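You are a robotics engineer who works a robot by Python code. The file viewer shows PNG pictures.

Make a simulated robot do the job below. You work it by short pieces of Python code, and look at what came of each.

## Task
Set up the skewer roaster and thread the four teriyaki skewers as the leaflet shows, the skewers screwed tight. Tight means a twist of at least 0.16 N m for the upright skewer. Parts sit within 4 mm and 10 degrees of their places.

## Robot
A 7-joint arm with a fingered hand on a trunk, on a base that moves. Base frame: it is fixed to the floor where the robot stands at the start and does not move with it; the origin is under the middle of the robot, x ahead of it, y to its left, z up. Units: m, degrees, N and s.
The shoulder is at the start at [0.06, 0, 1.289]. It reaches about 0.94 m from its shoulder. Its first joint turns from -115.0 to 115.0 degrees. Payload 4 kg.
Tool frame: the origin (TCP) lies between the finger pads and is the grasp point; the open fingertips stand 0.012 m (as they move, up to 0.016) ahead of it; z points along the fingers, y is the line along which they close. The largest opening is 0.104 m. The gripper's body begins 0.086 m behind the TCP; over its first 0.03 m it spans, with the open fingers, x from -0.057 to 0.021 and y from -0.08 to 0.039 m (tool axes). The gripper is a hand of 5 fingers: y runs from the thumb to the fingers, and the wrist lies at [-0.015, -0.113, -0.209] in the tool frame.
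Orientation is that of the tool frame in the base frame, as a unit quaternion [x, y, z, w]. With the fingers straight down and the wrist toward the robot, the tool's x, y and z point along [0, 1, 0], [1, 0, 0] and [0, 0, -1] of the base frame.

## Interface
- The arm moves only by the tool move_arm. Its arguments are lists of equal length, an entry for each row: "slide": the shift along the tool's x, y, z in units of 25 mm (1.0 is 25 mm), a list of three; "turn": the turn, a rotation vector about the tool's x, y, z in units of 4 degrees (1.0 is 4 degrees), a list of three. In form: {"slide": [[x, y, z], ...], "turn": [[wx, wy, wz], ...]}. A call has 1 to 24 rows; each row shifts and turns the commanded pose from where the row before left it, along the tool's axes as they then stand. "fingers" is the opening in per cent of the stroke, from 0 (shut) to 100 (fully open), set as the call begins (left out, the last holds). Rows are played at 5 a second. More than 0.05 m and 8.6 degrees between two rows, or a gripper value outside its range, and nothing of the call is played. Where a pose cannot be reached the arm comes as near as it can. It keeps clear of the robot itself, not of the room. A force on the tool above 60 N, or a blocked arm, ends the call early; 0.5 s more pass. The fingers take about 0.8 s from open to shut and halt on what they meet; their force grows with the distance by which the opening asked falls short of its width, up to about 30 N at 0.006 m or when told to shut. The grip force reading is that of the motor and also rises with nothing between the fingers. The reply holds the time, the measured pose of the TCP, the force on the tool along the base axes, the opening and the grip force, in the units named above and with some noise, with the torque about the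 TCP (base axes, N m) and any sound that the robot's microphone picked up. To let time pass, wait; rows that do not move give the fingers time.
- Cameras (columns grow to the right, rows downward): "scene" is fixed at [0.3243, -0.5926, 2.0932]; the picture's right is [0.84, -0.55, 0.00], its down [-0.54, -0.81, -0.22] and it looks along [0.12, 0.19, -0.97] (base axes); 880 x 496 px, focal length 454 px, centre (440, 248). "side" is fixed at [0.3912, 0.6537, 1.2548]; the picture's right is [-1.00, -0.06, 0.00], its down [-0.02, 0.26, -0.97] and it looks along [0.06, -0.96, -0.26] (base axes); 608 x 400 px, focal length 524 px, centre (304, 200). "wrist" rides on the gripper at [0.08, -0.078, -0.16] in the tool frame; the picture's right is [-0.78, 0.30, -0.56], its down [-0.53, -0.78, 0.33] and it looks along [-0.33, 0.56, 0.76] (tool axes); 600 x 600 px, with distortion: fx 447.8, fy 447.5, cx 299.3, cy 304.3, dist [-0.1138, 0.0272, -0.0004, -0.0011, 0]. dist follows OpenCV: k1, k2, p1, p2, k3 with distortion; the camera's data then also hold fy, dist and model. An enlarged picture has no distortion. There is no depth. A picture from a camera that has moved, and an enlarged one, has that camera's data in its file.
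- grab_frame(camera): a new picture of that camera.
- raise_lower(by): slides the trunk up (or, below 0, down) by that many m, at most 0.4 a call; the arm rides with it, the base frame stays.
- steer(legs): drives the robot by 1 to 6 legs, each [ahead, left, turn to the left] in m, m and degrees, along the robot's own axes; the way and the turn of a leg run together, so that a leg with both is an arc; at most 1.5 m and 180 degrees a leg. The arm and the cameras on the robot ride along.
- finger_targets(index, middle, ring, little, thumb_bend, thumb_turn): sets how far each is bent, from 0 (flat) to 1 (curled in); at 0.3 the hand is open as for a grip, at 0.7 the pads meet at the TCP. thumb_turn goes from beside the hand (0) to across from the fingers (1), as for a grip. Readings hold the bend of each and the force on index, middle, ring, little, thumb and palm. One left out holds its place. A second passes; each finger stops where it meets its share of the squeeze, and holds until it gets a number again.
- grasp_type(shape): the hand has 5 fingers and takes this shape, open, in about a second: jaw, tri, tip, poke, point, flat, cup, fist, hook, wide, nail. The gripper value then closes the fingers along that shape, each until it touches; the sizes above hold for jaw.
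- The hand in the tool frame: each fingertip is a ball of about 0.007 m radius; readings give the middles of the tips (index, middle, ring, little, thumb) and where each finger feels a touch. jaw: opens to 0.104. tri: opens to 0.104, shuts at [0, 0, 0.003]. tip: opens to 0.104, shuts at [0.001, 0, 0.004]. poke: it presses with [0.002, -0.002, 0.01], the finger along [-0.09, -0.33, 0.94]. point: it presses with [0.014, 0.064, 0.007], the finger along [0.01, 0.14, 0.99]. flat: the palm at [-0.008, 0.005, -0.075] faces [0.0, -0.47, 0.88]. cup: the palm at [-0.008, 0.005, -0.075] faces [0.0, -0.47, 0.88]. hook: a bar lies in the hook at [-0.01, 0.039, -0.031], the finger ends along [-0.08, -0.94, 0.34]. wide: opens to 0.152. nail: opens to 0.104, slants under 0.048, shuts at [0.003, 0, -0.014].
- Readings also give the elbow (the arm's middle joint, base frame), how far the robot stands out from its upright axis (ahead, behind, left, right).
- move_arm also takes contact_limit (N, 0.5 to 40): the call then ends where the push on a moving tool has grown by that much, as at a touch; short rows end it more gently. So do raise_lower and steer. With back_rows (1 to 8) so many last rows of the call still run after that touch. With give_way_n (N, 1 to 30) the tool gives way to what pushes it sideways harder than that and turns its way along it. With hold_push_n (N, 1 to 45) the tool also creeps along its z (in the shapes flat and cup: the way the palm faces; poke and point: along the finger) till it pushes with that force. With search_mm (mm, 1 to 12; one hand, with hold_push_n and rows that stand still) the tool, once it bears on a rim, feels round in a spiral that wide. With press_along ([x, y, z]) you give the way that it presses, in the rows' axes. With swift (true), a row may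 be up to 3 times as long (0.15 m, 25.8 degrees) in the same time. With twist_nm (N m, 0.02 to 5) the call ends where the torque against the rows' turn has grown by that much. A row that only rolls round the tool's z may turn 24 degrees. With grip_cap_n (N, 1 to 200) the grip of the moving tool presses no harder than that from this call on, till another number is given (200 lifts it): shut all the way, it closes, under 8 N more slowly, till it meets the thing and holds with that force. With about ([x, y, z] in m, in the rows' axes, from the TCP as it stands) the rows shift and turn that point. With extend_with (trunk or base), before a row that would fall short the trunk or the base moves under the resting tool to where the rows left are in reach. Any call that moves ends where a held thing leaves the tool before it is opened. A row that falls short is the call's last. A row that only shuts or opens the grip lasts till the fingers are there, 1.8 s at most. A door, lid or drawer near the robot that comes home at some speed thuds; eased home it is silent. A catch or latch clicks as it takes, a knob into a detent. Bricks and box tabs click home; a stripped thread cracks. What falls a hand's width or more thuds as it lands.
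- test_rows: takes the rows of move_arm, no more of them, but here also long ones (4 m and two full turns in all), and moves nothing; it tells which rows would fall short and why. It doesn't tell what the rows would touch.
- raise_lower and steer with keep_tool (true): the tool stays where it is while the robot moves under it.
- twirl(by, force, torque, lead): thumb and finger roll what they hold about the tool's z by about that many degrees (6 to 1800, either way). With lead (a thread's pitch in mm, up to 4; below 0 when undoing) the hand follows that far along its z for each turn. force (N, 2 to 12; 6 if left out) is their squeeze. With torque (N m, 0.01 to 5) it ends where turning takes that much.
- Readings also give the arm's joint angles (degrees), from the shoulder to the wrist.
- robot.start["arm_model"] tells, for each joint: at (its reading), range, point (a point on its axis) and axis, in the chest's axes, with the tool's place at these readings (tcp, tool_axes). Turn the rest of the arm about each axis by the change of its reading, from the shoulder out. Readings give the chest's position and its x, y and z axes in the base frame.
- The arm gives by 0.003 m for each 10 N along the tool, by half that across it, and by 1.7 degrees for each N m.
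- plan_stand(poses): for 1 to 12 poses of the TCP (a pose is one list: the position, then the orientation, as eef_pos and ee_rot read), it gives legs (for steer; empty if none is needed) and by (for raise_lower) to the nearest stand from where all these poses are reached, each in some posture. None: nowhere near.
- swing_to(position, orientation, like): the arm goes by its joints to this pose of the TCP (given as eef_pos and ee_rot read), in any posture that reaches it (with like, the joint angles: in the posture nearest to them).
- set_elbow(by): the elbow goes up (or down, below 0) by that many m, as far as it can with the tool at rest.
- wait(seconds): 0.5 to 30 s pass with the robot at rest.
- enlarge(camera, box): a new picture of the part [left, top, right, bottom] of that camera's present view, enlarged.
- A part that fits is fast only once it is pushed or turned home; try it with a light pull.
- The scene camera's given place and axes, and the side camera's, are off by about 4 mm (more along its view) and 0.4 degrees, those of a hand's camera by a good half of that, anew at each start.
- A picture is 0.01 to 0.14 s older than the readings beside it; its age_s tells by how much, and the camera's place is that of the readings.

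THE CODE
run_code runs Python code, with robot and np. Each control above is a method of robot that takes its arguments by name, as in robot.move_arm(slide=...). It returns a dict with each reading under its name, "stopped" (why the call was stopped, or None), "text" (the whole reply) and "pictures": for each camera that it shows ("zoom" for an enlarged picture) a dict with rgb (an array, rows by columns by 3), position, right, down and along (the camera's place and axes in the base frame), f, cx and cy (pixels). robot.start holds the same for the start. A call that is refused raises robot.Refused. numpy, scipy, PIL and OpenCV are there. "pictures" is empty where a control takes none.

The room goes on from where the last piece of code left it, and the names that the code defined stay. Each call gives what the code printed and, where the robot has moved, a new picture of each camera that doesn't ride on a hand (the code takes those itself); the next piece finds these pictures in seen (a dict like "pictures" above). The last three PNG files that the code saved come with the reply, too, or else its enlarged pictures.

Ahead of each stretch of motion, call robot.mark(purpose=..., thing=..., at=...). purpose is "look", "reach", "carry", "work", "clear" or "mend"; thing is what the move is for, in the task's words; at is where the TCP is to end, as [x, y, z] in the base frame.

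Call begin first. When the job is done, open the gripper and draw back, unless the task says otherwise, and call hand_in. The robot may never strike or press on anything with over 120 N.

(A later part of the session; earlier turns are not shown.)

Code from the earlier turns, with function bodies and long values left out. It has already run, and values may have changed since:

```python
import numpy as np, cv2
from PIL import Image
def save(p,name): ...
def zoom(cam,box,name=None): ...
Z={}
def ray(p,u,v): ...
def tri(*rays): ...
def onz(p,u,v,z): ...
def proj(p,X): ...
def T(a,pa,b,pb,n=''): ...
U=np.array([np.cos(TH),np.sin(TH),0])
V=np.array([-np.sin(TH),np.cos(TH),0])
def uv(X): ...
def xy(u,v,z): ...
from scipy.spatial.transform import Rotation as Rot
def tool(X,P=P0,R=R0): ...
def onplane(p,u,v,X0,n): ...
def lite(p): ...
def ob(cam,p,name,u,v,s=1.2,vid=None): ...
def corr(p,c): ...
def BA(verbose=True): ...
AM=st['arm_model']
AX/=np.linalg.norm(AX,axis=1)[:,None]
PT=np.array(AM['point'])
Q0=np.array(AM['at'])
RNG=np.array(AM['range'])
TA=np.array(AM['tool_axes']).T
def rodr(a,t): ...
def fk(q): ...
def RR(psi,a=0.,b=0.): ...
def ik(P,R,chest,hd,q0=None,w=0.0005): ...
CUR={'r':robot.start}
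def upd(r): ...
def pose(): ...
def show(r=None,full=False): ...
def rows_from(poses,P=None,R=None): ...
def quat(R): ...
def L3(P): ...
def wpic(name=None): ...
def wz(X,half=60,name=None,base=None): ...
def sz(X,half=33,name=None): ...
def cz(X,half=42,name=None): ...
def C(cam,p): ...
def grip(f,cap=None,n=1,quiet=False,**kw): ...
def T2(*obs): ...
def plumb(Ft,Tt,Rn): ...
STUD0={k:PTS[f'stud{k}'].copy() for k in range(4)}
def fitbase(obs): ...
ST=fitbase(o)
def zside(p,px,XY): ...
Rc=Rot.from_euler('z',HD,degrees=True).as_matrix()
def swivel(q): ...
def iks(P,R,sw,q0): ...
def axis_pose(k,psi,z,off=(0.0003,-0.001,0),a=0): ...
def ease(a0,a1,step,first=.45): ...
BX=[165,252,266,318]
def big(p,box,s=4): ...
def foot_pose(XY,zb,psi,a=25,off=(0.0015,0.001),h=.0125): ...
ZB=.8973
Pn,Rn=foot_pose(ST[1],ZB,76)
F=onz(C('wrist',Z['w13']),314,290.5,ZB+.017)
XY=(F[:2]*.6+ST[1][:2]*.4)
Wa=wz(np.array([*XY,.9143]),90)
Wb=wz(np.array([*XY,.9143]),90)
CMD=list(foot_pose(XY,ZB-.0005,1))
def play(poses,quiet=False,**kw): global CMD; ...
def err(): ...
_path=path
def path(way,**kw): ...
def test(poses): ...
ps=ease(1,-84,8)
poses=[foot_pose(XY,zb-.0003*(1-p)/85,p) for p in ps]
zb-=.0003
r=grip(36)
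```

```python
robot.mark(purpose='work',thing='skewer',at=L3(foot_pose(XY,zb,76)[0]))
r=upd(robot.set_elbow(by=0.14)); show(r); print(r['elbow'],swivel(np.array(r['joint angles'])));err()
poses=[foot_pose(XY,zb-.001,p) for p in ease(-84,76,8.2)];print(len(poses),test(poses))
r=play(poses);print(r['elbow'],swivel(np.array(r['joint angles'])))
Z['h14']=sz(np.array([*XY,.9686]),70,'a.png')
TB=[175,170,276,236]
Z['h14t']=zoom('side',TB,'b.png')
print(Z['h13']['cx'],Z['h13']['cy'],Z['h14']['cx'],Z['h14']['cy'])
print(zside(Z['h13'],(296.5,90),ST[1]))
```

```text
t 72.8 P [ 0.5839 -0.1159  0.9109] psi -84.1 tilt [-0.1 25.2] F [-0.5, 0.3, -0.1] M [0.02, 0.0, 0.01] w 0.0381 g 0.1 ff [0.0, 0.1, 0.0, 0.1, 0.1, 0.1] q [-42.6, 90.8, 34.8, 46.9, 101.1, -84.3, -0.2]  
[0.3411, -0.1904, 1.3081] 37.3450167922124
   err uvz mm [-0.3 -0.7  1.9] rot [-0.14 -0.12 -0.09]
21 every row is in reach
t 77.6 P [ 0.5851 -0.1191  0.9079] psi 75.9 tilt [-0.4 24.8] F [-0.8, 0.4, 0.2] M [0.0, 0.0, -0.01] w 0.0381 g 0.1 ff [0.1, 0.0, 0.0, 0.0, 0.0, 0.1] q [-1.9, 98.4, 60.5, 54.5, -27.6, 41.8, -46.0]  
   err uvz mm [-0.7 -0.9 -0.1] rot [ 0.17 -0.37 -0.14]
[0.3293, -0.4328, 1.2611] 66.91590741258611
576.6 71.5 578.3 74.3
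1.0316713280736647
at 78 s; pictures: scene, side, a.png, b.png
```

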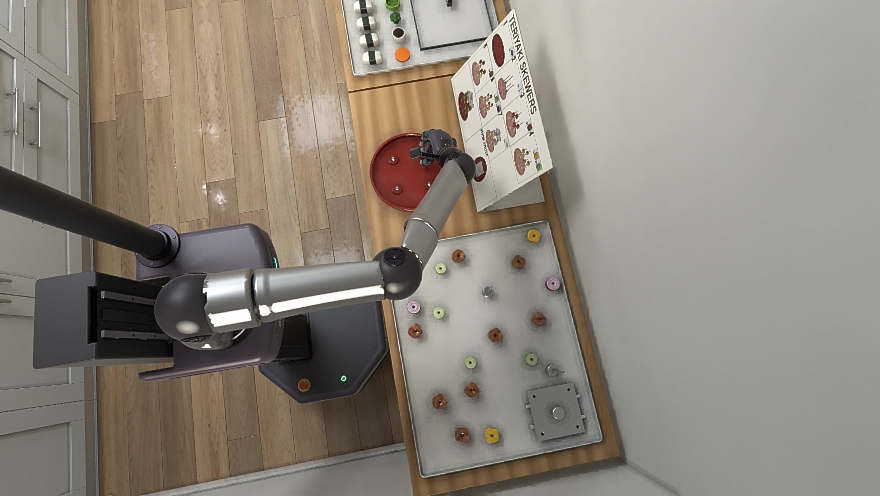

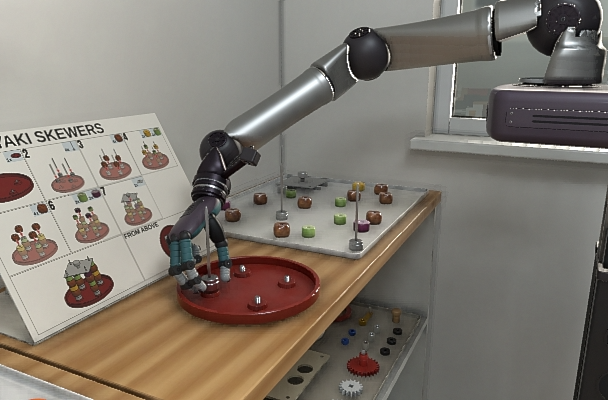

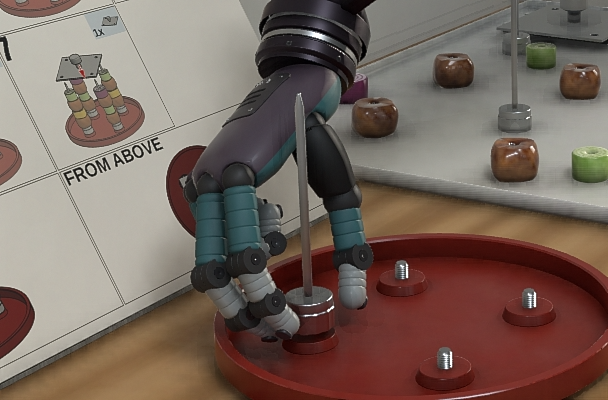

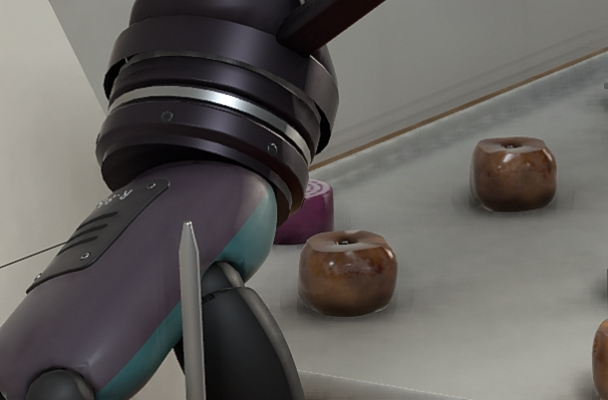

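```python
print(CUR['r']['trunk travel left (down, up)'])
print('tip',zside(Z['h14t'],(188.5,222),ST[1]))
PITCH=1.4e-3
def turn(XY,hi,lo,step=8.2,tw=.13,shut=True,dz=-.0006):
    global zb
    ps=ease(hi,lo,step,.55)
    poses=([tuple(CMD)] if shut else [])+[foot_pose(XY,zb+dz-PITCH*(hi-p)/360,p) for p in ps]
    r=play(poses,twist_nm=tw,**(dict(fingers=0,grip_cap_n=15) if shut else {}))
    psi=np.degrees(np.arctan2(pose()[1][:,1]@V,pose()[1][:,1]@U)); zb-=PITCH*(hi-psi)/360
    return r,psi
def back(XY,lo,hi,step=8.2,f=37):
    return play([tuple(CMD)]+[foot_pose(XY,zb,p) for p in ease(lo,hi,step,.55)],fingers=f)
zb=.8966-.0005
hi=76
for i in range(4):
    r,psi=turn(XY,hi,-84)
    if r['stopped']: break
    hi=84
    r=back(XY,psi,hi)
    if r['stopped']: break
    print(r['elbow'],r['trunk travel left (down, up)'],zb)
Z['h15']=sz(np.array([*XY,.9686]),70,'a.png');Z['h15t']=zoom('side',TB,'b.png');Z['c15']=zoom('scene',[338,130,485,213],'c.png')
```

```text
[-0.893, 0.097]
tip 1.0313502665253926
t 83.1 P [ 0.586  -0.1158  0.9083] psi -84.0 tilt [-0.3 25.2] F [5.3, 0.4, 0.2] M [0.0, -0.02, 0.02] w 0.0208 g 14.5 ff [8.4, 5.0, 0.0, 0.0, 12.9, 0.1] q [-45.1, 89.4, 28.0, 46.9, 107.8, -81.5, -1.1]  
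   > touch: [[0.0057, 0.0131, 0.0027], [-0.0071, 0.0146, 0.0045], -, -, [-0.0001, -0.0118, 0.0019]]
   err uvz mm [1.6 0.3 0.9] rot [-0.39 -0.08 -0.03]
t 89.2 P [ 0.5856 -0.1183  0.9099] psi 84.2 tilt [ 0.1 24.8] F [-0.3, -0.3, -0.1] M [0.01, 0.0, 0.0] w 0.0394 g 0.1 ff [0.0, 0.0, 0.0, 0.0, 0.0, 0.1] q [-4.8, 101.7, 66.6, 46.2, -32.9, 53.1, -51.0]  
   err uvz mm [-0.7 -0.2  1.9] rot [-0.21 -0.09  0.21]
[0.3307, -0.4129, 1.2407] [-0.893, 0.097] 0.8954776456586616
t 95.0 P [ 0.5845 -0.1165  0.9068] psi -84.0 tilt [-0.3 25. ] F [7.4, -2.9, 1.4] M [-0.02, 0.03, 0.03] w 0.0218 g 14.9 ff [7.7, 6.9, 0.0, 0.1, 12.8, 0.1] q [-48.8, 87.5, 18.4, 47.2, 117.8, -77.7, -3.0]  
   > touch: [[0.0073, 0.013, 0.003], [-0.0064, 0.0134, 0.0043], -, -, [0.0007, -0.0131, 0.0019]]
   err uvz mm [ 0.5 -1.   0.1] rot [-0.24  0.12 -0.02]
t 101.8 P [ 0.5827 -0.1184  0.909 ] psi 84.2 tilt [ 0.1 25.1] F [0.9, 0.1, 0.2] M [-0.01, 0.01, -0.01] w 0.0396 g 0.1 ff [0.0, 0.0, 0.1, 0.1, 0.0, 0.0] q [-3.7, 103.9, 72.2, 46.6, -40.1, 54.4, -48.3]  
   err uvz mm [-3.4 -1.5  1.7] rot [-0.04  0.12  0.17]
[0.3262, -0.4192, 1.2258] [-0.891, 0.099] 0.8948242480041046
t 107.9 P [ 0.5839 -0.1169  0.9081] psi -83.9 tilt [-0.3 24.9] F [5.6, -0.1, 2.1] M [-0.06, 0.0, 0.0] w 0.0199 g 14.6 ff [9.1, 6.8, 0.1, 0.0, 13.9, 0.1] q [-54.4, 85.8, 5.1, 48.0, 131.6, -72.8, -6.1]  
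   > touch: [[0.0071, 0.0129, 0.0036], [-0.0059, 0.0127, 0.0042], -, -, [0.0013, -0.0134, 0.0029]]
   err uvz mm [ 0.1 -1.6  2. ] rot [-0.26  0.15  0.11]
t 114.3 P [ 0.5844 -0.1185  0.9106] psi 84.0 tilt [ 0.  25.1] F [0.1, 0.0, 0.9] M [0.02, 0.01, -0.01] w 0.0381 g 0.0 ff [0.0, 0.1, 0.0, 0.1, 0.0, 0.0] q [-2.6, 107.1, 80.5, 47.0, -50.2, 57.1, -44.8]  
   err uvz mm [-1.8 -0.9  3.9] rot [0.04 0.1  0.04]
[0.3217, -0.4247, 1.2036] [-0.889, 0.101] 0.8941713481368361
t 121.2 P [ 0.5837 -0.1204  0.9099] psi -84.0 tilt [-0.2 25.2] F [0.3, -5.2, 3.1] M [-0.05, 0.06, 0.04] w 0.021 g 14.9 ff [7.3, 10.9, 0.0, 0.0, 10.6, 0.0] q [-81.1, 105.2, -75.6, 48.1, 45.5, 71.8, 139.3]  
   > touch: [[0.0059, 0.012, 0.0024], [-0.008, 0.0165, 0.0034], -, -, [-0.0011, -0.0119, 0.0038]]
   err uvz mm [ 1.4 -4.9  4.5] rot [-0.28 -0.1  -0.01]
t 128.8 P [ 0.5852 -0.1186  0.9076] psi 84.2 tilt [ 0.  25.3] F [0.7, 1.3, -0.6] M [0.04, 0.0, -0.01] w 0.0393 g 0.0 ff [0.0, 0.1, 0.0, 0.0, 0.0, 0.0] q [-26.6, 86.3, 1.5, 46.6, -127.7, -58.0, 97.5]  
   err uvz mm [-1.  -0.6  1.6] rot [0.12 0.31 0.16]
[0.3609, -0.2881, 1.3308] [-0.889, 0.101] 0.893517978841718
at 129 s; pictures: scene, side, a.png, b.png, c.png
```

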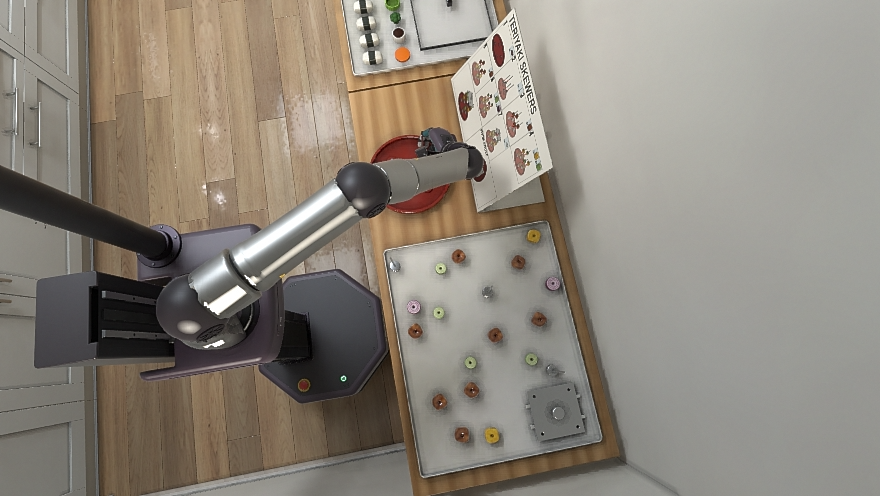

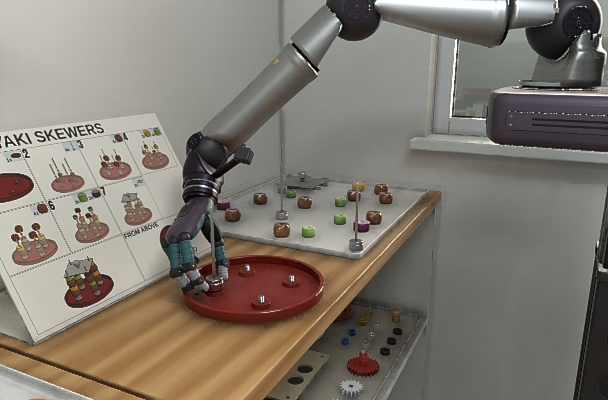

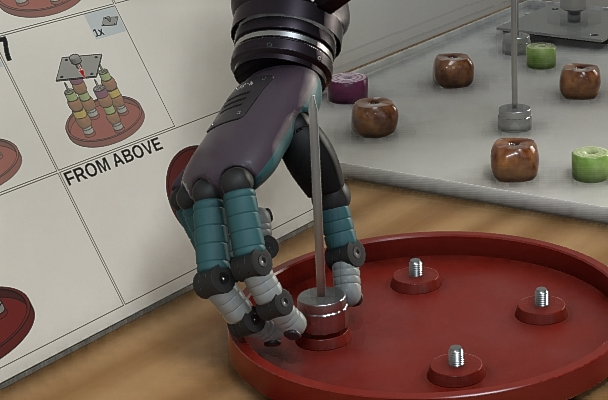

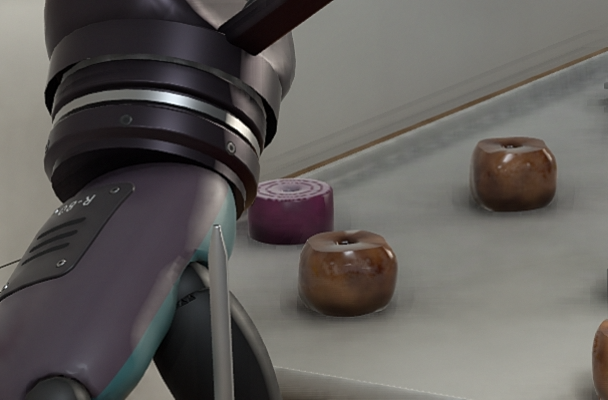

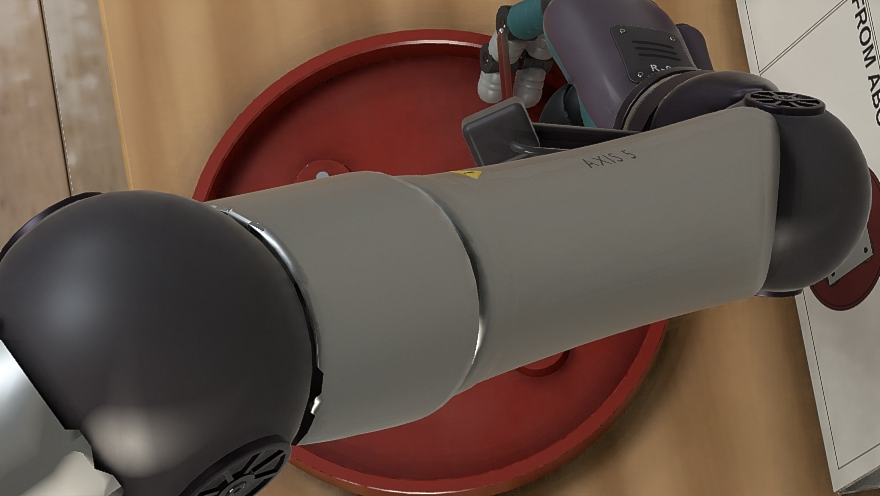

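```python
CH=np.array(CUR['r']['chest position'])
def jac(q):
    R=np.eye(3);t=np.zeros(3);ax=[];pt=[]
    for i in range(7):
        pt.append(R@PT[i]+t);ax.append(R@AX[i])
        Ri=rodr(AX[i],np.radians(q[i]-Q0[i])); t=t+R@(PT[i]-Ri@PT[i]); R=R@Ri
    p=R@np.array(AM['tcp'])+t
    return p,R@TA,np.array([np.concatenate([np.cross(a,p-b),a]) for a,b in zip(ax,pt)]).T
def sim(q,poses,ch=None,w=np.ones(7),hd=None):
    ch=CH if ch is None else ch; q=np.array(q,float);out=[]
    Rh=Rc if hd is None else Rot.from_euler('z',hd,degrees=True).as_matrix()
    for P,R in poses:
        Pc=Rh.T@(P-ch);Rl=Rh.T@R
        for it in range(8):
            p,r,J=jac(q);e=np.concatenate([Pc-p,Rot.from_matrix(Rl@r.T).as_rotvec()])
            Jw=J/w; q=q+np.degrees(Jw.T@np.linalg.solve(Jw@Jw.T+1e-6*np.eye(6),e)/w)
        out.append(q.copy())
    return np.array(out)
c0=np.array([-0.0423,-0.2755,1.29])
for q,a,b,ch,obs in [([-14.4,83,25.9,56.4,27.1,42.7,-70.3],76,1,c0,[1.4,94.3,60.5,91.5,31.3,-50.7,-48.9]),([1.4,94.3,60.5,91.5,31.3,-50.7,-48.9],1,-84,c0,[-30.5,106.2,82.4,50,52.7,-106.7,-4.8]),([-42.6,90.8,34.8,46.9,101.1,-84.3,-0.2],-84,76,CH,[-1.9,98.4,60.5,54.5,-27.6,41.8,-46]),([-2.6,107.1,80.5,47.0,-50.2,57.1,-44.8],84,-84,CH,[-81.1,105.2,-75.6,48.1,45.5,71.8,139.3])]:
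    o=sim(q,[foot_pose(XY,.896,p) for p in ease(a,b,8)],ch);print(np.round(o[-1]),obs)
Z['h16']=zoom('side',[170,225,325,327],'a.png');W16=wpic('b.png');Z['w16']=wz(pose()[0],110,'c.png')
```

```text
[  2.  95.  61.  92.  32. -51. -50.] [1.4, 94.3, 60.5, 91.5, 31.3, -50.7, -48.9]
[ -30.  107.   83.   50.   52. -106.   -5.] [-30.5, 106.2, 82.4, 50, 52.7, -106.7, -4.8]
[ -1.  99.  62.  55. -30.  43. -44.] [-1.9, 98.4, 60.5, 54.5, -27.6, 41.8, -46]
[-82. 111. -88.  48.  60.  77. 136.] [-81.1, 105.2, -75.6, 48.1, 45.5, 71.8, 139.3]
at 129 s; pictures: a.png, b.png, c.png
```

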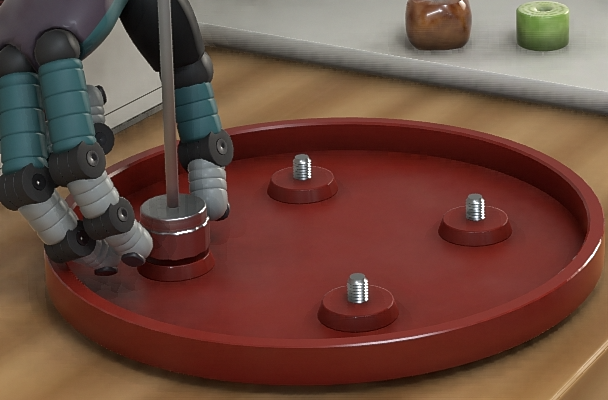

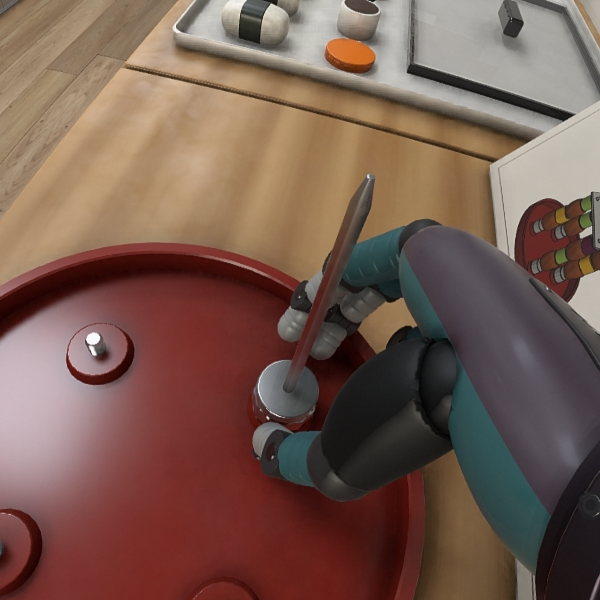

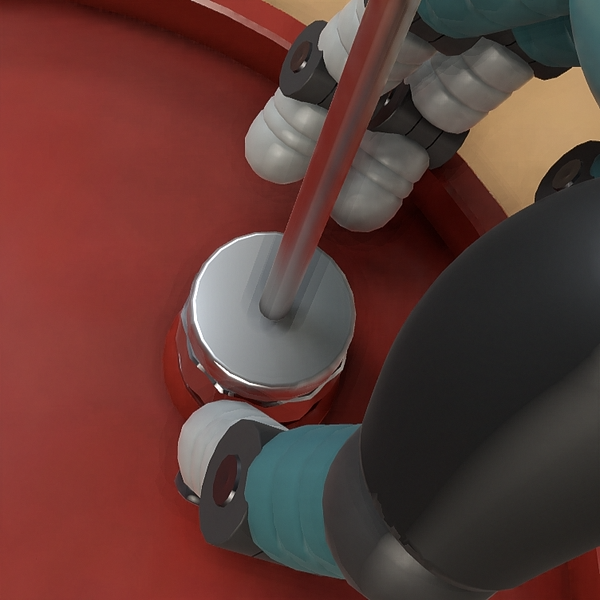

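```python
F,e=T2(('wrist','w16',(274,310)),('side','h16',(173.5,206)));print('foot',F,e)
Tp,e=T2(('wrist',W16,(371,177)),('side','h15t',(217.5,226)));print('tip',Tp,e)
o={1:F}
o[0],e=T2(('wrist',W16,(93,339)),('side','h16',(358,277)),('scene','c15',(322,176)));print(o[0],e)
for k,px in((2,(301.5,157)),(3,(475.5,197))): o[k]=onz(C('side',Z['h16']),*px,.9012)
ST=fitbase(o); print(uv(ST[1]-STUD0[1]))
q=np.array(CUR['r']['joint angles'])
def rep(q,XYs,hi,lo,a=25,zb_=.894,ch=None,hd=None,n=1):
    for c in range(n):
        ps=ease(hi,lo,8);o=sim(q,[foot_pose(XYs,zb_,p,a) for p in ps],ch,hd=hd)
        d=np.abs(np.diff(np.vstack([q,o]),axis=0));print('  maxstep',np.round(d.max(0)),'end',np.round(o[-1]),'sw',[int(swivel(x)) for x in o[::4]],'min|j6|',np.abs(o[:,5]).min().round())
    return o
rep(q,ST[1],84,-84);
for sw in (-20,-10,10,20,30,45):
    q1,e=iks(*foot_pose(ST[1],.894,84),sw,q);print(sw,np.round(q1));rep(q1,ST[1],84,-84)
```

```text
foot [ 0.5798 -0.1218  0.9114] [0.37 0.37]
tip [ 0.5797 -0.121   1.029 ] [0.03 0.03]
[ 0.4985 -0.0815  0.9014] [0.82 0.25 0.65]
base shift uv mm [-4.8 -8.6] turn -1.91 res [0.43, 0.62, 0.56, 0.22]
[-0.0033 -0.0102  0.    ]
  maxstep [11.  5. 13.  7. 55. 11. 45.] end [-65.  87. -20.  50. 160. -65. -15.] sw [2, 16, 7, -13, -33, -23] min|j6| 8.0
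-20 [ -35.   87.  -19.   49. -105.  -65.   91.]
  maxstep [ 8.  7. 10.  7. 14. 12. 11.] end [-83. 106. -76.  50.  47.  71. 138.] sw [-19, -10, -11, -28, -71, -84] min|j6| 1.0
-10 [ -31.   86.   -9.   49. -115.  -61.   93.]
  maxstep [10. 12. 17.  7. 18. 17. 16.] end [-83. 109. -82.  50.  54.  73. 136.] sw [-9, 1, -2, -23, -80, -91] min|j6| 1.0
10 [ -22.   86.    9.   49. -136.  -54.   98.]
  maxstep [14. 18. 27.  7. 14. 25. 13.] end [ -31.  122.  111.   50. -160.  113.  165.] sw [10, 26, 93, 107, 114, 120] min|j6| 2.0
20 [ -18.   87.   19.   49. -148.  -52.  102.]
  maxstep [ 7.  7. 12.  7.  8. 14.  7.] end [ -30.  117.  100.   50. -148.  111.  170.] sw [20, 34, 79, 93, 102, 108] min|j6| 1.0
30 [ -15.   89.   28.   49. -160.  -50.  107.]
  maxstep [ 4.  3.  6.  7.  3. 11.  5.] end [ -30.  111.   87.   50. -134.  107.  174.] sw [30, 39, 66, 79, 87, 94] min|j6| 1.0
45 [ -10.   92.   42.   49. -179.  -49.  115.]
  maxstep [3. 2. 2. 7. 4. 9. 4.] end [ -32.  100.   64.   50. -109.   98.  180.] sw [45, 45, 48, 54, 62, 68] min|j6| 1.0
at 129 s; pictures: none, as the robot has not moved
```

```python
def cyc(q,XYs,hi,lo,n=3,ch=None,a=25,verbose=True,hd=None):
    res=[]
    for c in range(n):
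        for x,y in((hi,lo),(lo,hi)):
            o=sim(q,[foot_pose(XYs,.894,p,a) for p in ease(x,y,8.2,.55)],ch,hd=hd)
            d=np.abs(np.diff(np.vstack([q,o]),axis=0));q=o[-1]
            marg=np.minimum(o-RNG[:,0],RNG[:,1]-o).min()
            res.append((d[:,:4].max(),d[:,4:].max(),marg,swivel(q)))
            if verbose: print('   ',np.round(q),np.round(res[-1]))
    return np.array(res)
cyc(np.array([-1.9,98.4,60.5,54.5,-27.6,41.8,-46]),XY,80,-84,3)
def iks2(P,R,sw,q0,ch):
    global CH
    old=CH;CH=ch
    try: return iks(P,R,sw,q0)
    finally: CH=old
for name,ch in [('now',CH),('up',CH+[0,0,.09]),('down',CH-[0,0,.12]),('v-.15',xy(.10,-.15,1.39)),('v0',xy(.08,0.,1.39))]:
  for sw in (-20,0,15,30,45):
    q0,e=iks2(*foot_pose(STUD0[1],.894,-84),sw,np.array([-45,89,28,47,107,-81,-1.]),ch)
    o=sim(q0,[foot_pose(STUD0[1],.894,p) for p in ease(-84,84,8.2,.55)],ch);d=np.abs(np.diff(np.vstack([q0,o]),axis=0))
    print(name,sw,round(e,2),np.round(q0),np.round(o[-1]),'step',d[:,:4].max().round(),d[:,4:].max().round(),'travel',d.sum(0).round())
```

```text
[-47.  88.  22.  48. 115. -79.  -2.] [ 7. 12. 36. 23.]
    [ -1. 105.  74.  51. -45.  51. -43.] [11. 14. 40. 82.]
    [-58.  86.  -4.  48. 142. -70.  -9.] [15. 35. 22. -5.]
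    [-201.  634. -167.   51.   42.   50.  -79.] [ 774.  593. -697.   14.]
    [-212.  602.  -75.   48.   26. -111.  -13.] [  20.   20. -485.  115.]
    [-180.  610.  -95.   51.  121.  -55. -219.] [  14.   39. -474.   95.]
now -20 0.0 [-64.  88. -19.  47. 158. -68. -15.] [-52. 113. -93.  46. 149.  93. -76.] step 10.0 14.0 travel [ 60.  42.  74.  86.  58. 160.  71.]
now 0 0.0 [-57.  87.   0.  46. 137. -72.  -8.] [ -3. 111.  88.  46. -59.  60. -43.] step 31.0 30.0 travel [104.  59. 145.  86. 244. 158. 143.]
now 15 0.0 [-51.  87.  14.  46. 123. -76.  -4.] [ -3. 108.  81.  46. -50.  57. -45.] step 15.0 16.0 travel [ 68.  52. 101.  86. 186. 133.  98.]
now 30 0.0 [-45.  89.  28.  46. 108. -82.  -1.] [ -4. 103.  70.  46. -37.  54. -49.] step 8.0 12.0 travel [ 55.  47.  70.  86. 147. 136.  67.]
now 45 0.0 [-40.  93.  42.  46.  94. -87.  -0.] [ -6.  99.  59.  46. -23.  51. -54.] step 7.0 10.0 travel [ 46.  39.  46.  86. 117. 139.  54.]
up -20 0.0 [-62. 104. -18.  28. 159. -71. -14.] [ -42.  122. -110.   27.  166.   82.  -73.] step 11.0 13.0 travel [ 73.  54.  91. 101.  67. 153.  77.]
up 0 0.0 [-57. 103.  -0.  28. 138. -73.  -9.] [ -29.  103.   -6.   28. -120.  -61.   98.] step 9.0 31.0 travel [ 63.  36.  78. 101. 258. 116. 108.]
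up 15 0.0 [-53. 103.  14.  28. 123. -76.  -7.] [ -24.  104.   15.   28. -144.  -57.  102.] step 14.0 52.0 travel [ 67.  38.  88. 101. 267. 120. 109.]
up 30 0.0 [-50. 105.  27.  28. 108. -79.  -5.] [-12. 118.  91.  28. -56.  60. -57.] step 22.0 20.0 travel [ 70.  53. 107. 101. 194. 139. 103.]
up 45 0.0 [-46. 107.  41.  28.  93. -83.  -5.] [-12. 115.  80.  27. -44.  58. -59.] step 11.0 13.0 travel [ 62.  46.  83. 101. 146. 141.  70.]
down -20 0.0 [-67.  72. -21.  58. 158. -70. -20.] [-54.  87. -65.  57. 113.  92. -82.] step 9.0 13.0 travel [ 46.  37.  45.  81.  61. 162.  65.]
down 0 0.0 [-57.  70.   0.  58. 138. -76. -11.] [ -1.  89.  68.  57. -31.  55. -41.] step 10.0 22.0 travel [ 74.  52. 101.  81. 170. 135. 100.]
down 15 0.0 [-49.  71.  16.  58. 124. -81.  -7.] [ -3.  84.  58.  57. -18.  53. -47.] step 7.0 14.0 travel [ 55.  48.  60.  81. 142. 134.  67.]
down 30 0.0 [-42.  74.  31.  58. 111. -87.  -3.] [ -7.  79.  46.  57.  -2.  52. -55.] step 6.0 9.0 travel [ 44.  39.  26.  81. 112. 139.  52.]
down 45 0.0 [-36.  79.  45.  58.  98. -94.  -1.] [-12.  75.  32.  57.  16.  53. -64.] step 6.0 9.0 travel [ 37.  28.  13.  81.  81. 147.  62.]
v-.15 -20 0.0 [-63.  89. -17.  69. 149. -47.  -2.] [ -44.  139. -124.   57.  187.  101.  -73.] step 11.0 14.0 travel [ 97.  78. 107.  68.  91. 148. 102.]
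v-.15 0 0.0 [-52.  87.   0.  69. 126. -55.   9.] [-34.  96. -33.  57. -87. -72.  73.] step 6.0 22.0 travel [ 50.  19.  46.  68. 213.  87.  64.]
v-.15 15 0.0 [-43.  88.  13.  69. 111. -62.  13.] [ -26.   92.  -15.   57. -106.  -63.   74.] step 6.0 14.0 travel [ 37.  16.  29.  68. 217.  54.  61.]
v-.15 30 0.0 [-35.  91.  25.  69.  97. -70.  16.] [ -17.   91.    0.   57. -123.  -55.   78.] step 6.0 20.0 travel [ 41.  17.  42.  68. 221.  71.  63.]
v-.15 45 0.0 [-28.  95.  37.  69.  85. -79.  16.] [ -17.   91.    1.   57. -125.  -55.   79.] step 16.0 30.0 travel [ 60.  28.  70.  68. 210. 110.  67.]
v0 -20 0.0 [-50.  84. -16.  88. 121. -32.  16.] [-150.  226.  -70.   58.  267.   83.  -59.] step 20.0 23.0 travel [100. 141.  67.  62. 187. 115. 142.]
v0 0 0.0 [-36.  83.   0.  88. 100. -45.  24.] [-21.  97. -38.  58. -91. -81.  63.] step 5.0 15.0 travel [ 28.  15.  38.  62. 191.  57.  42.]
v0 15 0.0 [-26.  84.  12.  88.  89. -55.  25.] [ -14.   93.  -23.   58. -107.  -73.   64.] step 5.0 12.0 travel [ 26.  13.  35.  62. 196.  36.  39.]
v0 30 0.0 [-16.  87.  24.  88.  79. -65.  24.] [  -7.   91.  -10.   58. -121.  -66.   67.] step 5.0 13.0 travel [ 31.  14.  35.  62. 200.  54.  43.]
v0 45 0.0 [ -7.  92.  35.  88.  69. -75.  21.] [  -0.   90.    2.   58. -135.  -61.   72.] step 5.0 21.0 travel [ 45.  17.  48.  62. 204.  89.  56.]
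at 129 s; pictures: none, as the robot has not moved
```

```python
q=np.array(CUR['r']['joint angles']);print(q)
for hi,lo in((84,-84),(84,-70)):
  for sw in (-60,-50,-40,-30,22,26,30):
    q1,e=iks(*foot_pose(ST[1],.894,hi),sw,q)
    res=cyc(q1,STUD0[1],hi,lo,4,verbose=False)
    print(hi,lo,sw,np.round(q1),'arm step',res[:,0].max().round(),'wrist step',res[:,1].max().round(),'margin',res[:,2].min().round(),'sw',res[:,3].round())
```

```text
[ -26.6   86.3    1.5   46.6 -127.7  -58.    97.5]
84 -84 -60 [-48.  97. -55.  49. -69. -81.  92.] arm step 9.0 wrist step 22.0 margin 20.0 sw [-51. -54. -56. -44. -64. -28. -77.   0.]
84 -84 -50 [-45.  94. -46.  49. -78. -77.  91.] arm step 30.0 wrist step 46.0 margin 0.0 sw [-59. -38. -69. -18. -84.  96. 118.  94.]
84 -84 -40 [-42.  91. -37.  49. -87. -73.  90.] arm step 30.0 wrist step 43.0 margin -0.0 sw [-67. -22. -82.  12. 118.  94. -91.  97.]
84 -84 -30 [-39.  89. -28.  49. -96. -69.  90.] arm step 33.0 wrist step 41.0 margin 4.0 sw [-75.  -5. -92.  97. 112.   4. -92.  96.]
84 -84 22 [ -18.   87.   21.   49. -150.  -52.  103.] arm step 34.0 wrist step 41.0 margin -2.0 sw [ 105.    6.  121.   95.  111.    1.  -95. -111.]
84 -84 26 [ -16.   88.   24.   49. -155.  -51.  105.] arm step 42.0 wrist step 245.0 margin -52.0 sw [ 99.  14. 115.  95.  -3.  97. 113.  92.]
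84 -84 30 [ -15.   89.   28.   49. -160.  -50.  107.] arm step 24.0 wrist step 31.0 margin -4.0 sw [ 93.  21. 105.   5. 102.  10. 122.  96.]
84 -70 -60 [-48.  97. -55.  49. -69. -81.  92.] arm step 9.0 wrist step 19.0 margin 22.0 sw [-51. -54. -55. -45. -63. -30. -75.  -5.]
84 -70 -50 [-45.  94. -46.  49. -78. -77.  91.] arm step 24.0 wrist step 41.0 margin -1.0 sw [-59. -38. -68. -19. -83.   8. 117.  95.]
84 -70 -40 [-42.  91. -37.  49. -87. -73.  90.] arm step 25.0 wrist step 50.0 margin -1.0 sw [-67. -22. -81.   8. 117.  95. 117.  95.]
84 -70 -30 [-39.  89. -28.  49. -96. -69.  90.] arm step 33.0 wrist step 48.0 margin -11.0 sw [ -75.   -5.  -93. -126. -102. -118.  -95.  -98.]
84 -70 22 [ -18.   87.   21.   49. -150.  -52.  103.] arm step 27.0 wrist step 46.0 margin 0.0 sw [102.   7. 115.  95. 114.  95. 113.  97.]
84 -70 26 [ -16.   88.   24.   49. -155.  -51.  105.] arm step 17.0 wrist step 47.0 margin 0.0 sw [ 97.  14. 113.  97. 115.  95. 116.  95.]
84 -70 30 [ -15.   89.   28.   49. -160.  -50.  107.] arm step 25.0 wrist step 44.0 margin -2.0 sw [ 90.  21. 103.   6. 118.  95. 113.  97.]
at 129 s; pictures: none, as the robot has not moved
```

```python
print(CH)
for su,sv,z in ((.08,-.02,1.31),(.08,-.02,1.40),(.08,.05,1.40),(.075,-.27,1.40),(.075,-.27,1.31)):
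  ch=xy(su,sv,z)
  for k,hi,lo in ((1,90,-90),(2,90,-90),(0,45,-130),(3,48,-90)):
    if (sv<-.2)!=(k==3): continue
    for sw in (-15,0,15,30):
        q0,e=iks2(*foot_pose(STUD0[k],.894,-20),sw,np.array([-20,70,5,95,60,-40,10.]),ch)
        o=sim(q0,[foot_pose(STUD0[k],.894,p) for p in ease(-20,hi,8.2,.55)],ch)
        res=cyc(o[-1],STUD0[k],hi,lo,5,ch,verbose=False)
        print(sv,z,k,sw,np.round(o[-1]),'arm',res[:,0].max().round(),'wrist',res[:,1].max().round(),'margin',res[:,2].min().round(),'sw',res[:,3].round())
```

```text
[-0.0411 -0.2753  1.3082]
-0.02 1.31 1 -15 [ -18.   82.  -25.   65. -111.  -77.   65.] arm 24.0 wrist 39.0 margin 35.0 sw [ -5. -33. -12. -27.  -6. -33. -13. -26.  -6. -33.]
-0.02 1.31 1 0 [  -8.   80.   -7.   65. -129.  -68.   70.] arm 17.0 wrist 59.0 margin 20.0 sw [19. -2. 26.  5. 32.  7. 33.  7. 44. 90.]
-0.02 1.31 1 15 [   3.   80.   13.   65. -151.  -61.   80.] arm 38.0 wrist 66.0 margin -38.0 sw [148.  92. 143.   8. 151.  98. 150.  95. 148.  92.]
-0.02 1.31 1 30 [ 30. 107.  75.  65. -53.  69. -60.] arm 45.0 wrist 60.0 margin 20.0 sw [32.  7. 33.  7. 45. 90. 21. -1. 29.  6.]
-0.02 1.31 2 -15 [ -10.   83.  -27.   65. -115.  -81.   59.] arm 52.0 wrist 60.0 margin -108.0 sw [  -5.  -32.   -9.  -38.  -16.  -44.  -21.  126. -169. -155.]
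-0.02 1.31 2 0 [  -0.   80.  -10.   65. -133.  -73.   64.] arm 28.0 wrist 40.0 margin -42.0 sw [ 21.  -5.  29.   2.  40.   7. 153.  90. 155.  93.]
-0.02 1.31 2 15 [  10.   80.    8.   65. -151.  -66.   73.] arm 24.0 wrist 41.0 margin -43.0 sw [154.  91. 156.  94. 154.  91. 155.  93. 154.  90.]
-0.02 1.31 2 30 [ 39. 107.  75.  65. -54.  75. -66.] arm 23.0 wrist 40.0 margin -42.0 sw [ 36.   8. 155.  92. 153.  90. 155.  93. 153.  90.]
-0.02 1.31 0 -15 [-30.  76. -31. 109. -63. -70.  54.] arm 20.0 wrist 37.0 margin -62.0 sw [ 12. -44.   6. -55.  -2. -63.  -5. 174. -82. 173.]
-0.02 1.31 0 0 [-15.  70. -15. 109. -71. -56.  47.] arm 4.0 wrist 12.0 margin 26.0 sw [ 29. -19.  27. -21.  25. -24.  23. -27.  19. -32.]
-0.02 1.31 0 15 [  2.  68.   2. 109. -79. -41.  42.] arm 6.0 wrist 20.0 margin 11.0 sw [51.  6. 54. 10. 59. 15. 65. 23. 74. 36.]
-0.02 1.31 0 30 [ 23.  73.  24. 109. -89. -21.  38.] arm 46.0 wrist 51.0 margin 5.0 sw [79. 33. 83. 66. 52.  7. 56. 11. 61. 17.]
-0.02 1.4 1 -15 [-20.  98. -34.  52. -98. -79.  64.] arm 25.0 wrist 35.0 margin -107.0 sw [   6.  -43.    2.  -50.   -5.  -60.  -16.  126. -163.  125.]
-0.02 1.4 1 0 [ -13.   95.  -18.   52. -115.  -72.   66.] arm 10.0 wrist 36.0 margin 24.0 sw [ 28. -17.  34. -12.  42.  -5.  54.   4.  58.   2.]
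-0.02 1.4 1 15 [  -6.   94.   -4.   52. -131.  -66.   71.] arm 16.0 wrist 46.0 margin 24.0 sw [53.  4. 58.  3. 60. -0. 60. -2. 58.  3.]
-0.02 1.4 1 30 [   7.   96.   24.   52. -167.  -59.   84.] arm 30.0 wrist 34.0 margin -87.0 sw [ 153.    6. -149.    4. -148.    4. -145.    5. -149.    4.]
-0.02 1.4 2 -15 [ -11.   99.  -34.   52. -104.  -82.   58.] arm 5.0 wrist 13.0 margin 29.0 sw [ 10. -41.   9. -42.   8. -43.   6. -46.   3. -49.]
-0.02 1.4 2 0 [  -4.   95.  -19.   52. -120.  -75.   61.] arm 18.0 wrist 30.0 margin 19.0 sw [ 33. -18.  40. -11.  50.  -3.  65.   3.  69.  91.]
-0.02 1.4 2 15 [   2.   94.   -6.   52. -135.  -70.   66.] arm 22.0 wrist 34.0 margin -67.0 sw [  58.    3.   68.   90.   61.    5. -170.   91.   62.    5.]
-0.02 1.4 2 30 [   7.   94.    4.   52. -147.  -67.   70.] arm 22.0 wrist 53.0 margin -67.0 sw [-171.   91. -169.   83.   72.   92. -171.   91. -170.   91.]
-0.02 1.4 0 -15 [-34.  94. -34.  97. -51. -76.  56.] arm 21.0 wrist 32.0 margin -58.0 sw [  25.  -54.   21.  -61.   15.  -70.    8.  -83.   -0. -180.]
-0.02 1.4 0 0 [-22.  88. -22.  97. -60. -65.  48.] arm 4.0 wrist 10.0 margin 36.0 sw [ 43. -32.  41. -33.  40. -35.  38. -38.  35. -40.]
-0.02 1.4 0 15 [ -9.  84.  -9.  97. -68. -52.  41.] arm 4.0 wrist 12.0 margin 16.0 sw [ 64. -10.  66.  -8.  69.  -5.  72.  -2.  76.   2.]
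-0.02 1.4 0 30 [  5.  84.   5.  97. -77. -39.  35.] arm 10.0 wrist 23.0 margin -6.0 sw [ 87.  13.  94.  20. 103.  31. 114.  33. 116.  67.]
0.05 1.4 1 -15 [ -14.   99.  -34.   52. -102.  -82.   59.] arm 5.0 wrist 17.0 margin 25.0 sw [  9. -42.   7. -44.   4. -47.   1. -52.  -5. -59.]
0.05 1.4 1 0 [  -7.   95.  -20.   52. -118.  -75.   62.] arm 183.0 wrist 167.0 margin -159.0 sw [ 32. -18.  38. -12.  48.  -4.  61.   4.  64.   2.]
0.05 1.4 1 15 [   0.   94.   -6.   52. -134.  -69.   67.] arm 10.0 wrist 80.0 margin -0.0 sw [ 57.   3.  67.  49. 135.  46. 140.  41. 147.  32.]
0.05 1.4 1 30 [   7.   94.    7.   52. -150.  -65.   72.] arm 1109.0 wrist 725.0 margin -1428.0 sw [-167.   92. -165.    4. -161.   10. -166.   92. -163.    6.]
0.05 1.4 2 -15 [  -2.   99.  -33.   48. -110.  -84.   56.] arm 5.0 wrist 11.0 margin 31.0 sw [ 12. -37.  14. -35.  17. -32.  20. -29.  24. -25.]
0.05 1.4 2 0 [   4.   96.  -19.   48. -126.  -78.   59.] arm 17.0 wrist 55.0 margin -63.0 sw [  34.  -16.   43.   -8.   56.    2.  159.   25. -174.   21.]
0.05 1.4 2 15 [  10.   95.   -5.   48. -141.  -74.   64.] arm 23.0 wrist 34.0 margin -60.0 sw [  59.    5. -178.   97. -178.   94. -178.   88.   64.    2.]
0.05 1.4 2 30 [  13.   95.    2.   48. -149.  -72.   66.] arm 16.0 wrist 86.0 margin -52.0 sw [119.  57. 118.  58. 116.  60. 112.  62. 108.  66.]
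0.05 1.4 0 -15 [-21.  93. -33.  96. -60. -76.  50.] arm 4.0 wrist 10.0 margin 28.0 sw [ 37. -49.  34. -52.  32. -55.  28. -60.  25. -65.]
0.05 1.4 0 0 [ -9.  87. -21.  96. -70. -64.  44.] arm 4.0 wrist 9.0 margin 25.0 sw [ 57. -27.  58. -26.  59. -25.  61. -23.  63. -21.]
0.05 1.4 0 15 [  4.  84.  -7.  96. -81. -51.  40.] arm 4.0 wrist 21.0 margin -4.0 sw [ 80.  -6.  86.  -1.  93.   5. 101.  13. 112.  24.]
0.05 1.4 0 30 [ 18.  84.   7.  96. -92. -37.  39.] arm 19.0 wrist 33.0 margin -61.0 sw [ 106.   18.  119.   33. -178.  106. -179.  121.  179.  142.]
-0.27 1.4 3 -15 [-43.  87. -21.  89. -50. -56.  61.] arm 19.0 wrist 35.0 margin -71.0 sw [   7.  -38.   -2.  -47.   -4.  -49.  -90. -159. -145.  135.]
-0.27 1.4 3 0 [-32.  84.  -9.  89. -56. -46.  53.] arm 24.0 wrist 30.0 margin -42.0 sw [  22.  -16.   17.  -22.   12.  -30.    5.  -41.   -4. -161.]
-0.27 1.4 3 15 [-20.  84.   5.  89. -62. -36.  43.] arm 5.0 wrist 14.0 margin 38.0 sw [38.  5. 37.  4. 36.  3. 35.  1. 33. -1.]
-0.27 1.4 3 30 [ -6.  87.  20.  89. -65. -23.  30.] arm 5.0 wrist 16.0 margin 29.0 sw [54. 26. 54. 27. 54. 27. 54. 27. 54. 27.]
-0.27 1.31 3 -15 [-35.  70. -13. 100. -60. -47.  59.] arm 22.0 wrist 44.0 margin -27.0 sw [  -1.  -24.   -7. -143.  -89. -142.  -88. -143.  -89. -142.]
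-0.27 1.31 3 0 [-21.  69.   4. 100. -64. -35.  49.] arm 9.0 wrist 32.0 margin 20.0 sw [ 15.  -1.  11.  -7.   5. -14.  -2. -25.  -6. -25.]
-0.27 1.31 3 15 [ -5.  73.  22. 100. -65. -21.  35.] arm 5.0 wrist 16.0 margin 39.0 sw [29. 21. 27. 17. 25. 14. 23. 11. 20.  7.]
-0.27 1.31 3 30 [  7.  79.  36. 100. -52. -10.  10.] arm 7.0 wrist 16.0 margin 32.0 sw [41. 36. 36. 30. 32. 25. 30. 21. 27. 18.]
at 129 s; pictures: none, as the robot has not moved
```

```python
def step_q(q,P,R,ch):
    Pc=Rc.T@(P-ch);Rl=Rc.T@R;q=q.copy()
    for it in range(4):
        p,r,J=jac(q);e=np.concatenate([Pc-p,Rot.from_matrix(Rl@r.T).as_rotvec()])
        if np.abs(e).max()<2e-5: break
        q=q+np.degrees(J.T@np.linalg.solve(J@J.T+1e-6*np.eye(6),e))
    return q
def mid(a,b): return (a[0]+b[0])/2,a[1]@Rot.from_rotvec(Rot.from_matrix(a[1].T@b[1]).as_rotvec()/2).as_matrix()
def sim2(q,poses,start,ch=None):
    ch=CH if ch is None else ch;q=np.array(q,float);out=[];prev=start
    for w in poses:
        q=step_q(q,*mid(prev,w),ch);q=step_q(q,*w,ch);out.append(q);prev=w
    return np.array(out)
q=np.array([-1.9,98.4,60.5,54.5,-27.6,41.8,-46]);hi=76
for c in range(4):
    o=sim2(q,[foot_pose(XY,.895,p) for p in ease(hi,-84,8.2,.55)],foot_pose(XY,.895,hi));q=o[-1];print(np.round(q));hi=84
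    o=sim2(q,[foot_pose(XY,.895,p) for p in ease(-84,hi,8.2,.55)],foot_pose(XY,.895,-84));q=o[-1];print(np.round(q))
def timed(fn,q,span,arm=5.,wr=11.,smax=8.2):
    """fn(s) pose for s in 0..1; returns eased s values whose joint steps stay small"""
    n=int(abs(span)/3)+1;ss=np.linspace(0,1,n+1);ps=[fn(s) for s in ss]
    qs=[np.array(q,float)]
    for w in ps[1:]: qs.append(step_q(qs[-1],*w,CH))
    qs=np.array(qs);d=np.abs(np.diff(qs,axis=0))
    rot=np.array([np.degrees(Rot.from_matrix(ps[i][1].T@ps[i+1][1]).magnitude()) for i in range(n)])
    tr=np.array([np.linalg.norm(ps[i][0]-ps[i+1][0]) for i in range(n)])
    dt=np.max([d[:,:4].max(1)/arm,d[:,4:].max(1)/wr,rot/smax,tr/.045],0)
    dt=np.maximum(dt,np.convolve(np.pad(dt,2,'edge'),np.ones(5)/5,'valid'))
    t=np.concatenate([[0],np.cumsum(dt)])
    return np.interp(ease(0,t[-1],1,.55),t,ss),qs
q=np.array(CUR['r']['joint angles'])
for a in (22,25,28,31):
  for hi in (84,):
    q1=sim2(q,[foot_pose(ST[1],.894,hi,a)],foot_pose(ST[1],.894,84,25))[-1]
    ss,qs=timed(lambda s:foot_pose(ST[1],.894,hi+(-84-hi)*s,a),q1,168)
    print(a,len(ss),np.round(qs[-1]),[int(swivel(x)) for x in qs[::8]],np.abs(qs[:,5]).min().round())
```

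```text
[-45.  89.  26.  48. 110. -81.  -1.]
[ -4. 102.  68.  47. -35.  53. -50.]
[-50.  87.  16.  48. 121. -76.  -3.]
[ -3. 105.  76.  47. -44.  55. -47.]
[-56.  86.   1.  48. 136. -71.  -7.]
[ -2. 109.  85.  47. -55.  59. -44.]
[-82. 109. -83.  48.  54.  75. 137.]
[ -2. 110.  85.  47. -56.  59. -44.]
22 36 [-81. 106. -78.  49.  50.  74. 135.] [2, 9, 18, -4, -23, -67, -84, -86] 3.0
25 39 [-83. 109. -83.  50.  55.  74. 136.] [1, 9, 23, 0, -17, -72, -90, -92] 2.0
28 34 [-59.  85.  -4.  52. 138. -68.  -4.] [1, 8, 27, 3, -10, -28, -10, -4] 13.0
31 33 [-56.  85.   5.  53. 127. -70.   3.] [1, 8, 28, 7, -3, -12, -2, 4] 15.0
at 129 s; pictures: none, as the robot has not moved
```

```python
CMD[0]=CMD[0]+xy(-.0006,-.0007,.0015)
PITCH=1.25e-3
def qnow():
    global CH
    CH=np.array(CUR['r']['chest position']); return np.array(CUR['r']['joint angles'],float)
def psinow():
    y=pose()[1][:,1]; return np.degrees(np.arctan2(y@V,y@U))
def bias(k=.35):
    CMD[0]=CMD[0]+k*(pose()[0]-CMD[0])
zb=.8944;XYa=ST[1][:2].copy();XYb=STUD0[1][:2].copy()
robot.mark(purpose='mend',thing='skewer',at=L3(foot_pose(XYb,zb,-80,31)[0]))
r=play(path([foot_pose(XYa,zb,84,31,off=(.002,.001))],wmax=3,v0=.02,v1=.02))
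over=(XYb-XYa)/np.linalg.norm(XYb-XYa)*.002
def fn(s):
    c=XYa+(XYb+over-XYa)*min(1,s/.85)-over*max(0,(s-.85)/.15)
    return foot_pose(c,zb-.0004-PITCH*164*s/360,84-164*s,31,off=(.002,.001))
ss,qs=timed(fn,qnow(),164);print(len(ss),np.round(qs[-1]))
r=grip(0,cap=15)
r=play([fn(s) for s in ss[:17]],twist_nm=.15)
print(np.round(sim2(qnow(),[fn(s) for s in ss[17:]],fn(ss[16]))[::3]))
```

```text
t 129.8 P [ 0.5802 -0.1223  0.9085] psi 84.1 tilt [-0.1 31.1] F [-0.3, -0.5, 0.4] M [0.0, 0.01, -0.01] w 0.0393 g 0.1 ff [0.0, 0.0, 0.0, 0.0, 0.0, 0.0] q [-25.5, 90.2, 1.2, 40.1, -127.9, -65.2, 102.0]  
   err uvz mm [-1.2  0.5  1.6] rot [0.15 0.05 0.1 ]
33 [-57.  85.   2.  53. 127. -67.   1.]
t 131.3 P [ 0.5797 -0.1228  0.9083] psi 84.1 tilt [-0.1 31.2] F [0.4, 0.1, 0.4] M [0.01, -0.05, -0.01] w 0.0231 g 10.6 ff [3.4, 3.8, 0.0, 0.0, 7.0, 0.1] q [-25.4, 90.1, 1.2, 40.3, -127.9, -65.2, 101.9]  
   > mean force: [0.36, 0.42, 0.07]
   > touch: [[0.0063, 0.0131, 0.0043], [-0.0074, 0.0137, 0.0052], -, -, [-0.0002, -0.0125, 0.0031]]
t 135.3 P [ 0.5802 -0.1205  0.9069] psi 8.7 tilt [ 0.4 31.1] F [-2.0, -6.6, 2.2] M [-0.02, -0.05, -0.01] w 0.0209 g 15.3 ff [5.7, 9.0, 0.1, 0.0, 14.5, 0.0] q [-33.5, 72.2, 3.7, 90.5, -7.8, -29.0, 43.5]  
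   > touch: [[0.0053, 0.0126, 0.0035], [-0.0079, 0.0147, 0.0045], -, -, [-0.0004, -0.0129, 0.0031]]
   err uvz mm [-1.5 -3.5  0.7] rot [0.17 0.33 0.39]
[[-39.  72.   0.  91.   4. -30.  43.]
 [-52.  73.  -8.  90.  36. -28.  40.]
 [-62.  75. -15.  87.  68. -25.  29.]
 [-62.  76. -10.  80. 100. -34.   9.]
 [-59.  80.  -2.  65. 119. -54.   1.]
 [-58.  85.   2.  53. 128. -67.   0.]]
at 135 s; pictures: scene, side
```

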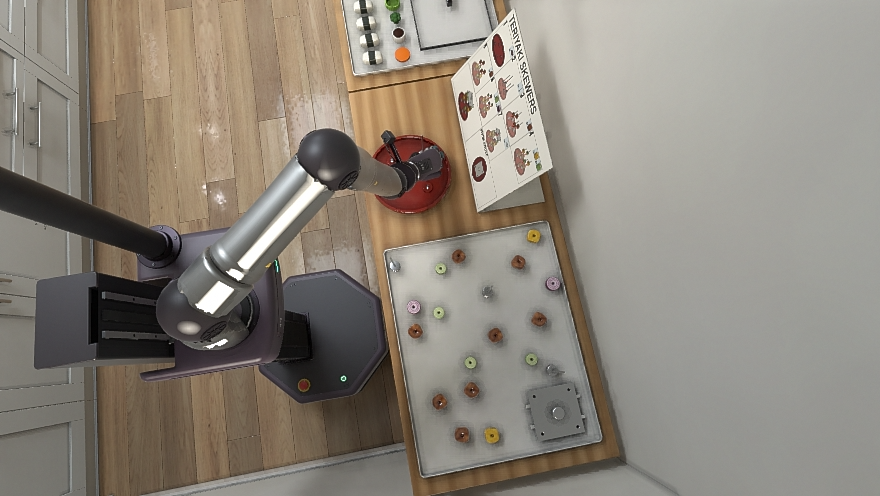

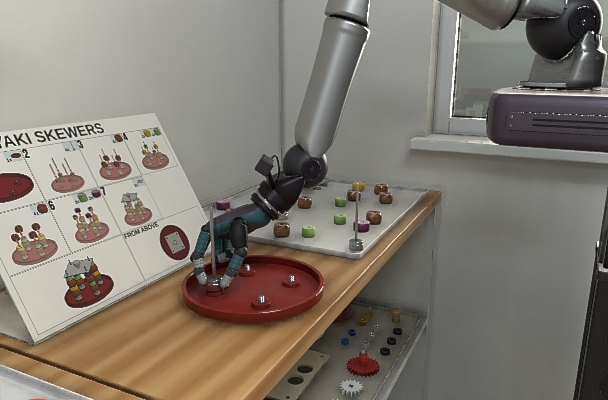

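```python
s0=ss[16];c0=XYa+(XYb+over-XYa)*min(1,s0/.85);un=(XYb-XYa)/np.linalg.norm(XYb-XYa)
def fn2(t):
    s=s0+(1-s0)*t
    c=c0+(XYb+un*.005-c0)*min(1,t/.7)-un*.004*max(0,(t-.8)/.2)
    return foot_pose(c,zb-.0002-PITCH*164*s/360,84-164*s,31,off=(.002,.001))
ss2,qs=timed(fn2,qnow(),90);print(len(ss2))
r=play([fn2(s) for s in ss2],twist_nm=.15); zb-=PITCH*164/360
Z['h17']=zoom('side',[170,225,325,327],'a.png');Z['c17']=zoom('scene',[338,130,485,213],'b.png');Z['w17']=wz(pose()[0],110,'c.png')
```

```text
17
t 139.2 P [ 0.5832 -0.1128  0.9078] psi -80.0 tilt [ 0.2 30.5] F [4.4, -4.7, 1.5] M [-0.08, 0.0, 0.04] w 0.0223 g 14.8 ff [6.7, 9.4, 0.1, 0.0, 11.1, 0.0] q [-57.4, 84.5, 1.5, 53.4, 128.3, -67.0, 0.0]  
   > touch: [[0.0059, 0.0134, 0.0033], [-0.0078, 0.0164, 0.0045], -, -, [0.0013, -0.0098, 0.0018]]
   err uvz mm [-1.9 -2.5  1.7] rot [ 0.36  0.48 -0.02]
at 139 s; pictures: scene, side, a.png, b.png, c.png
```

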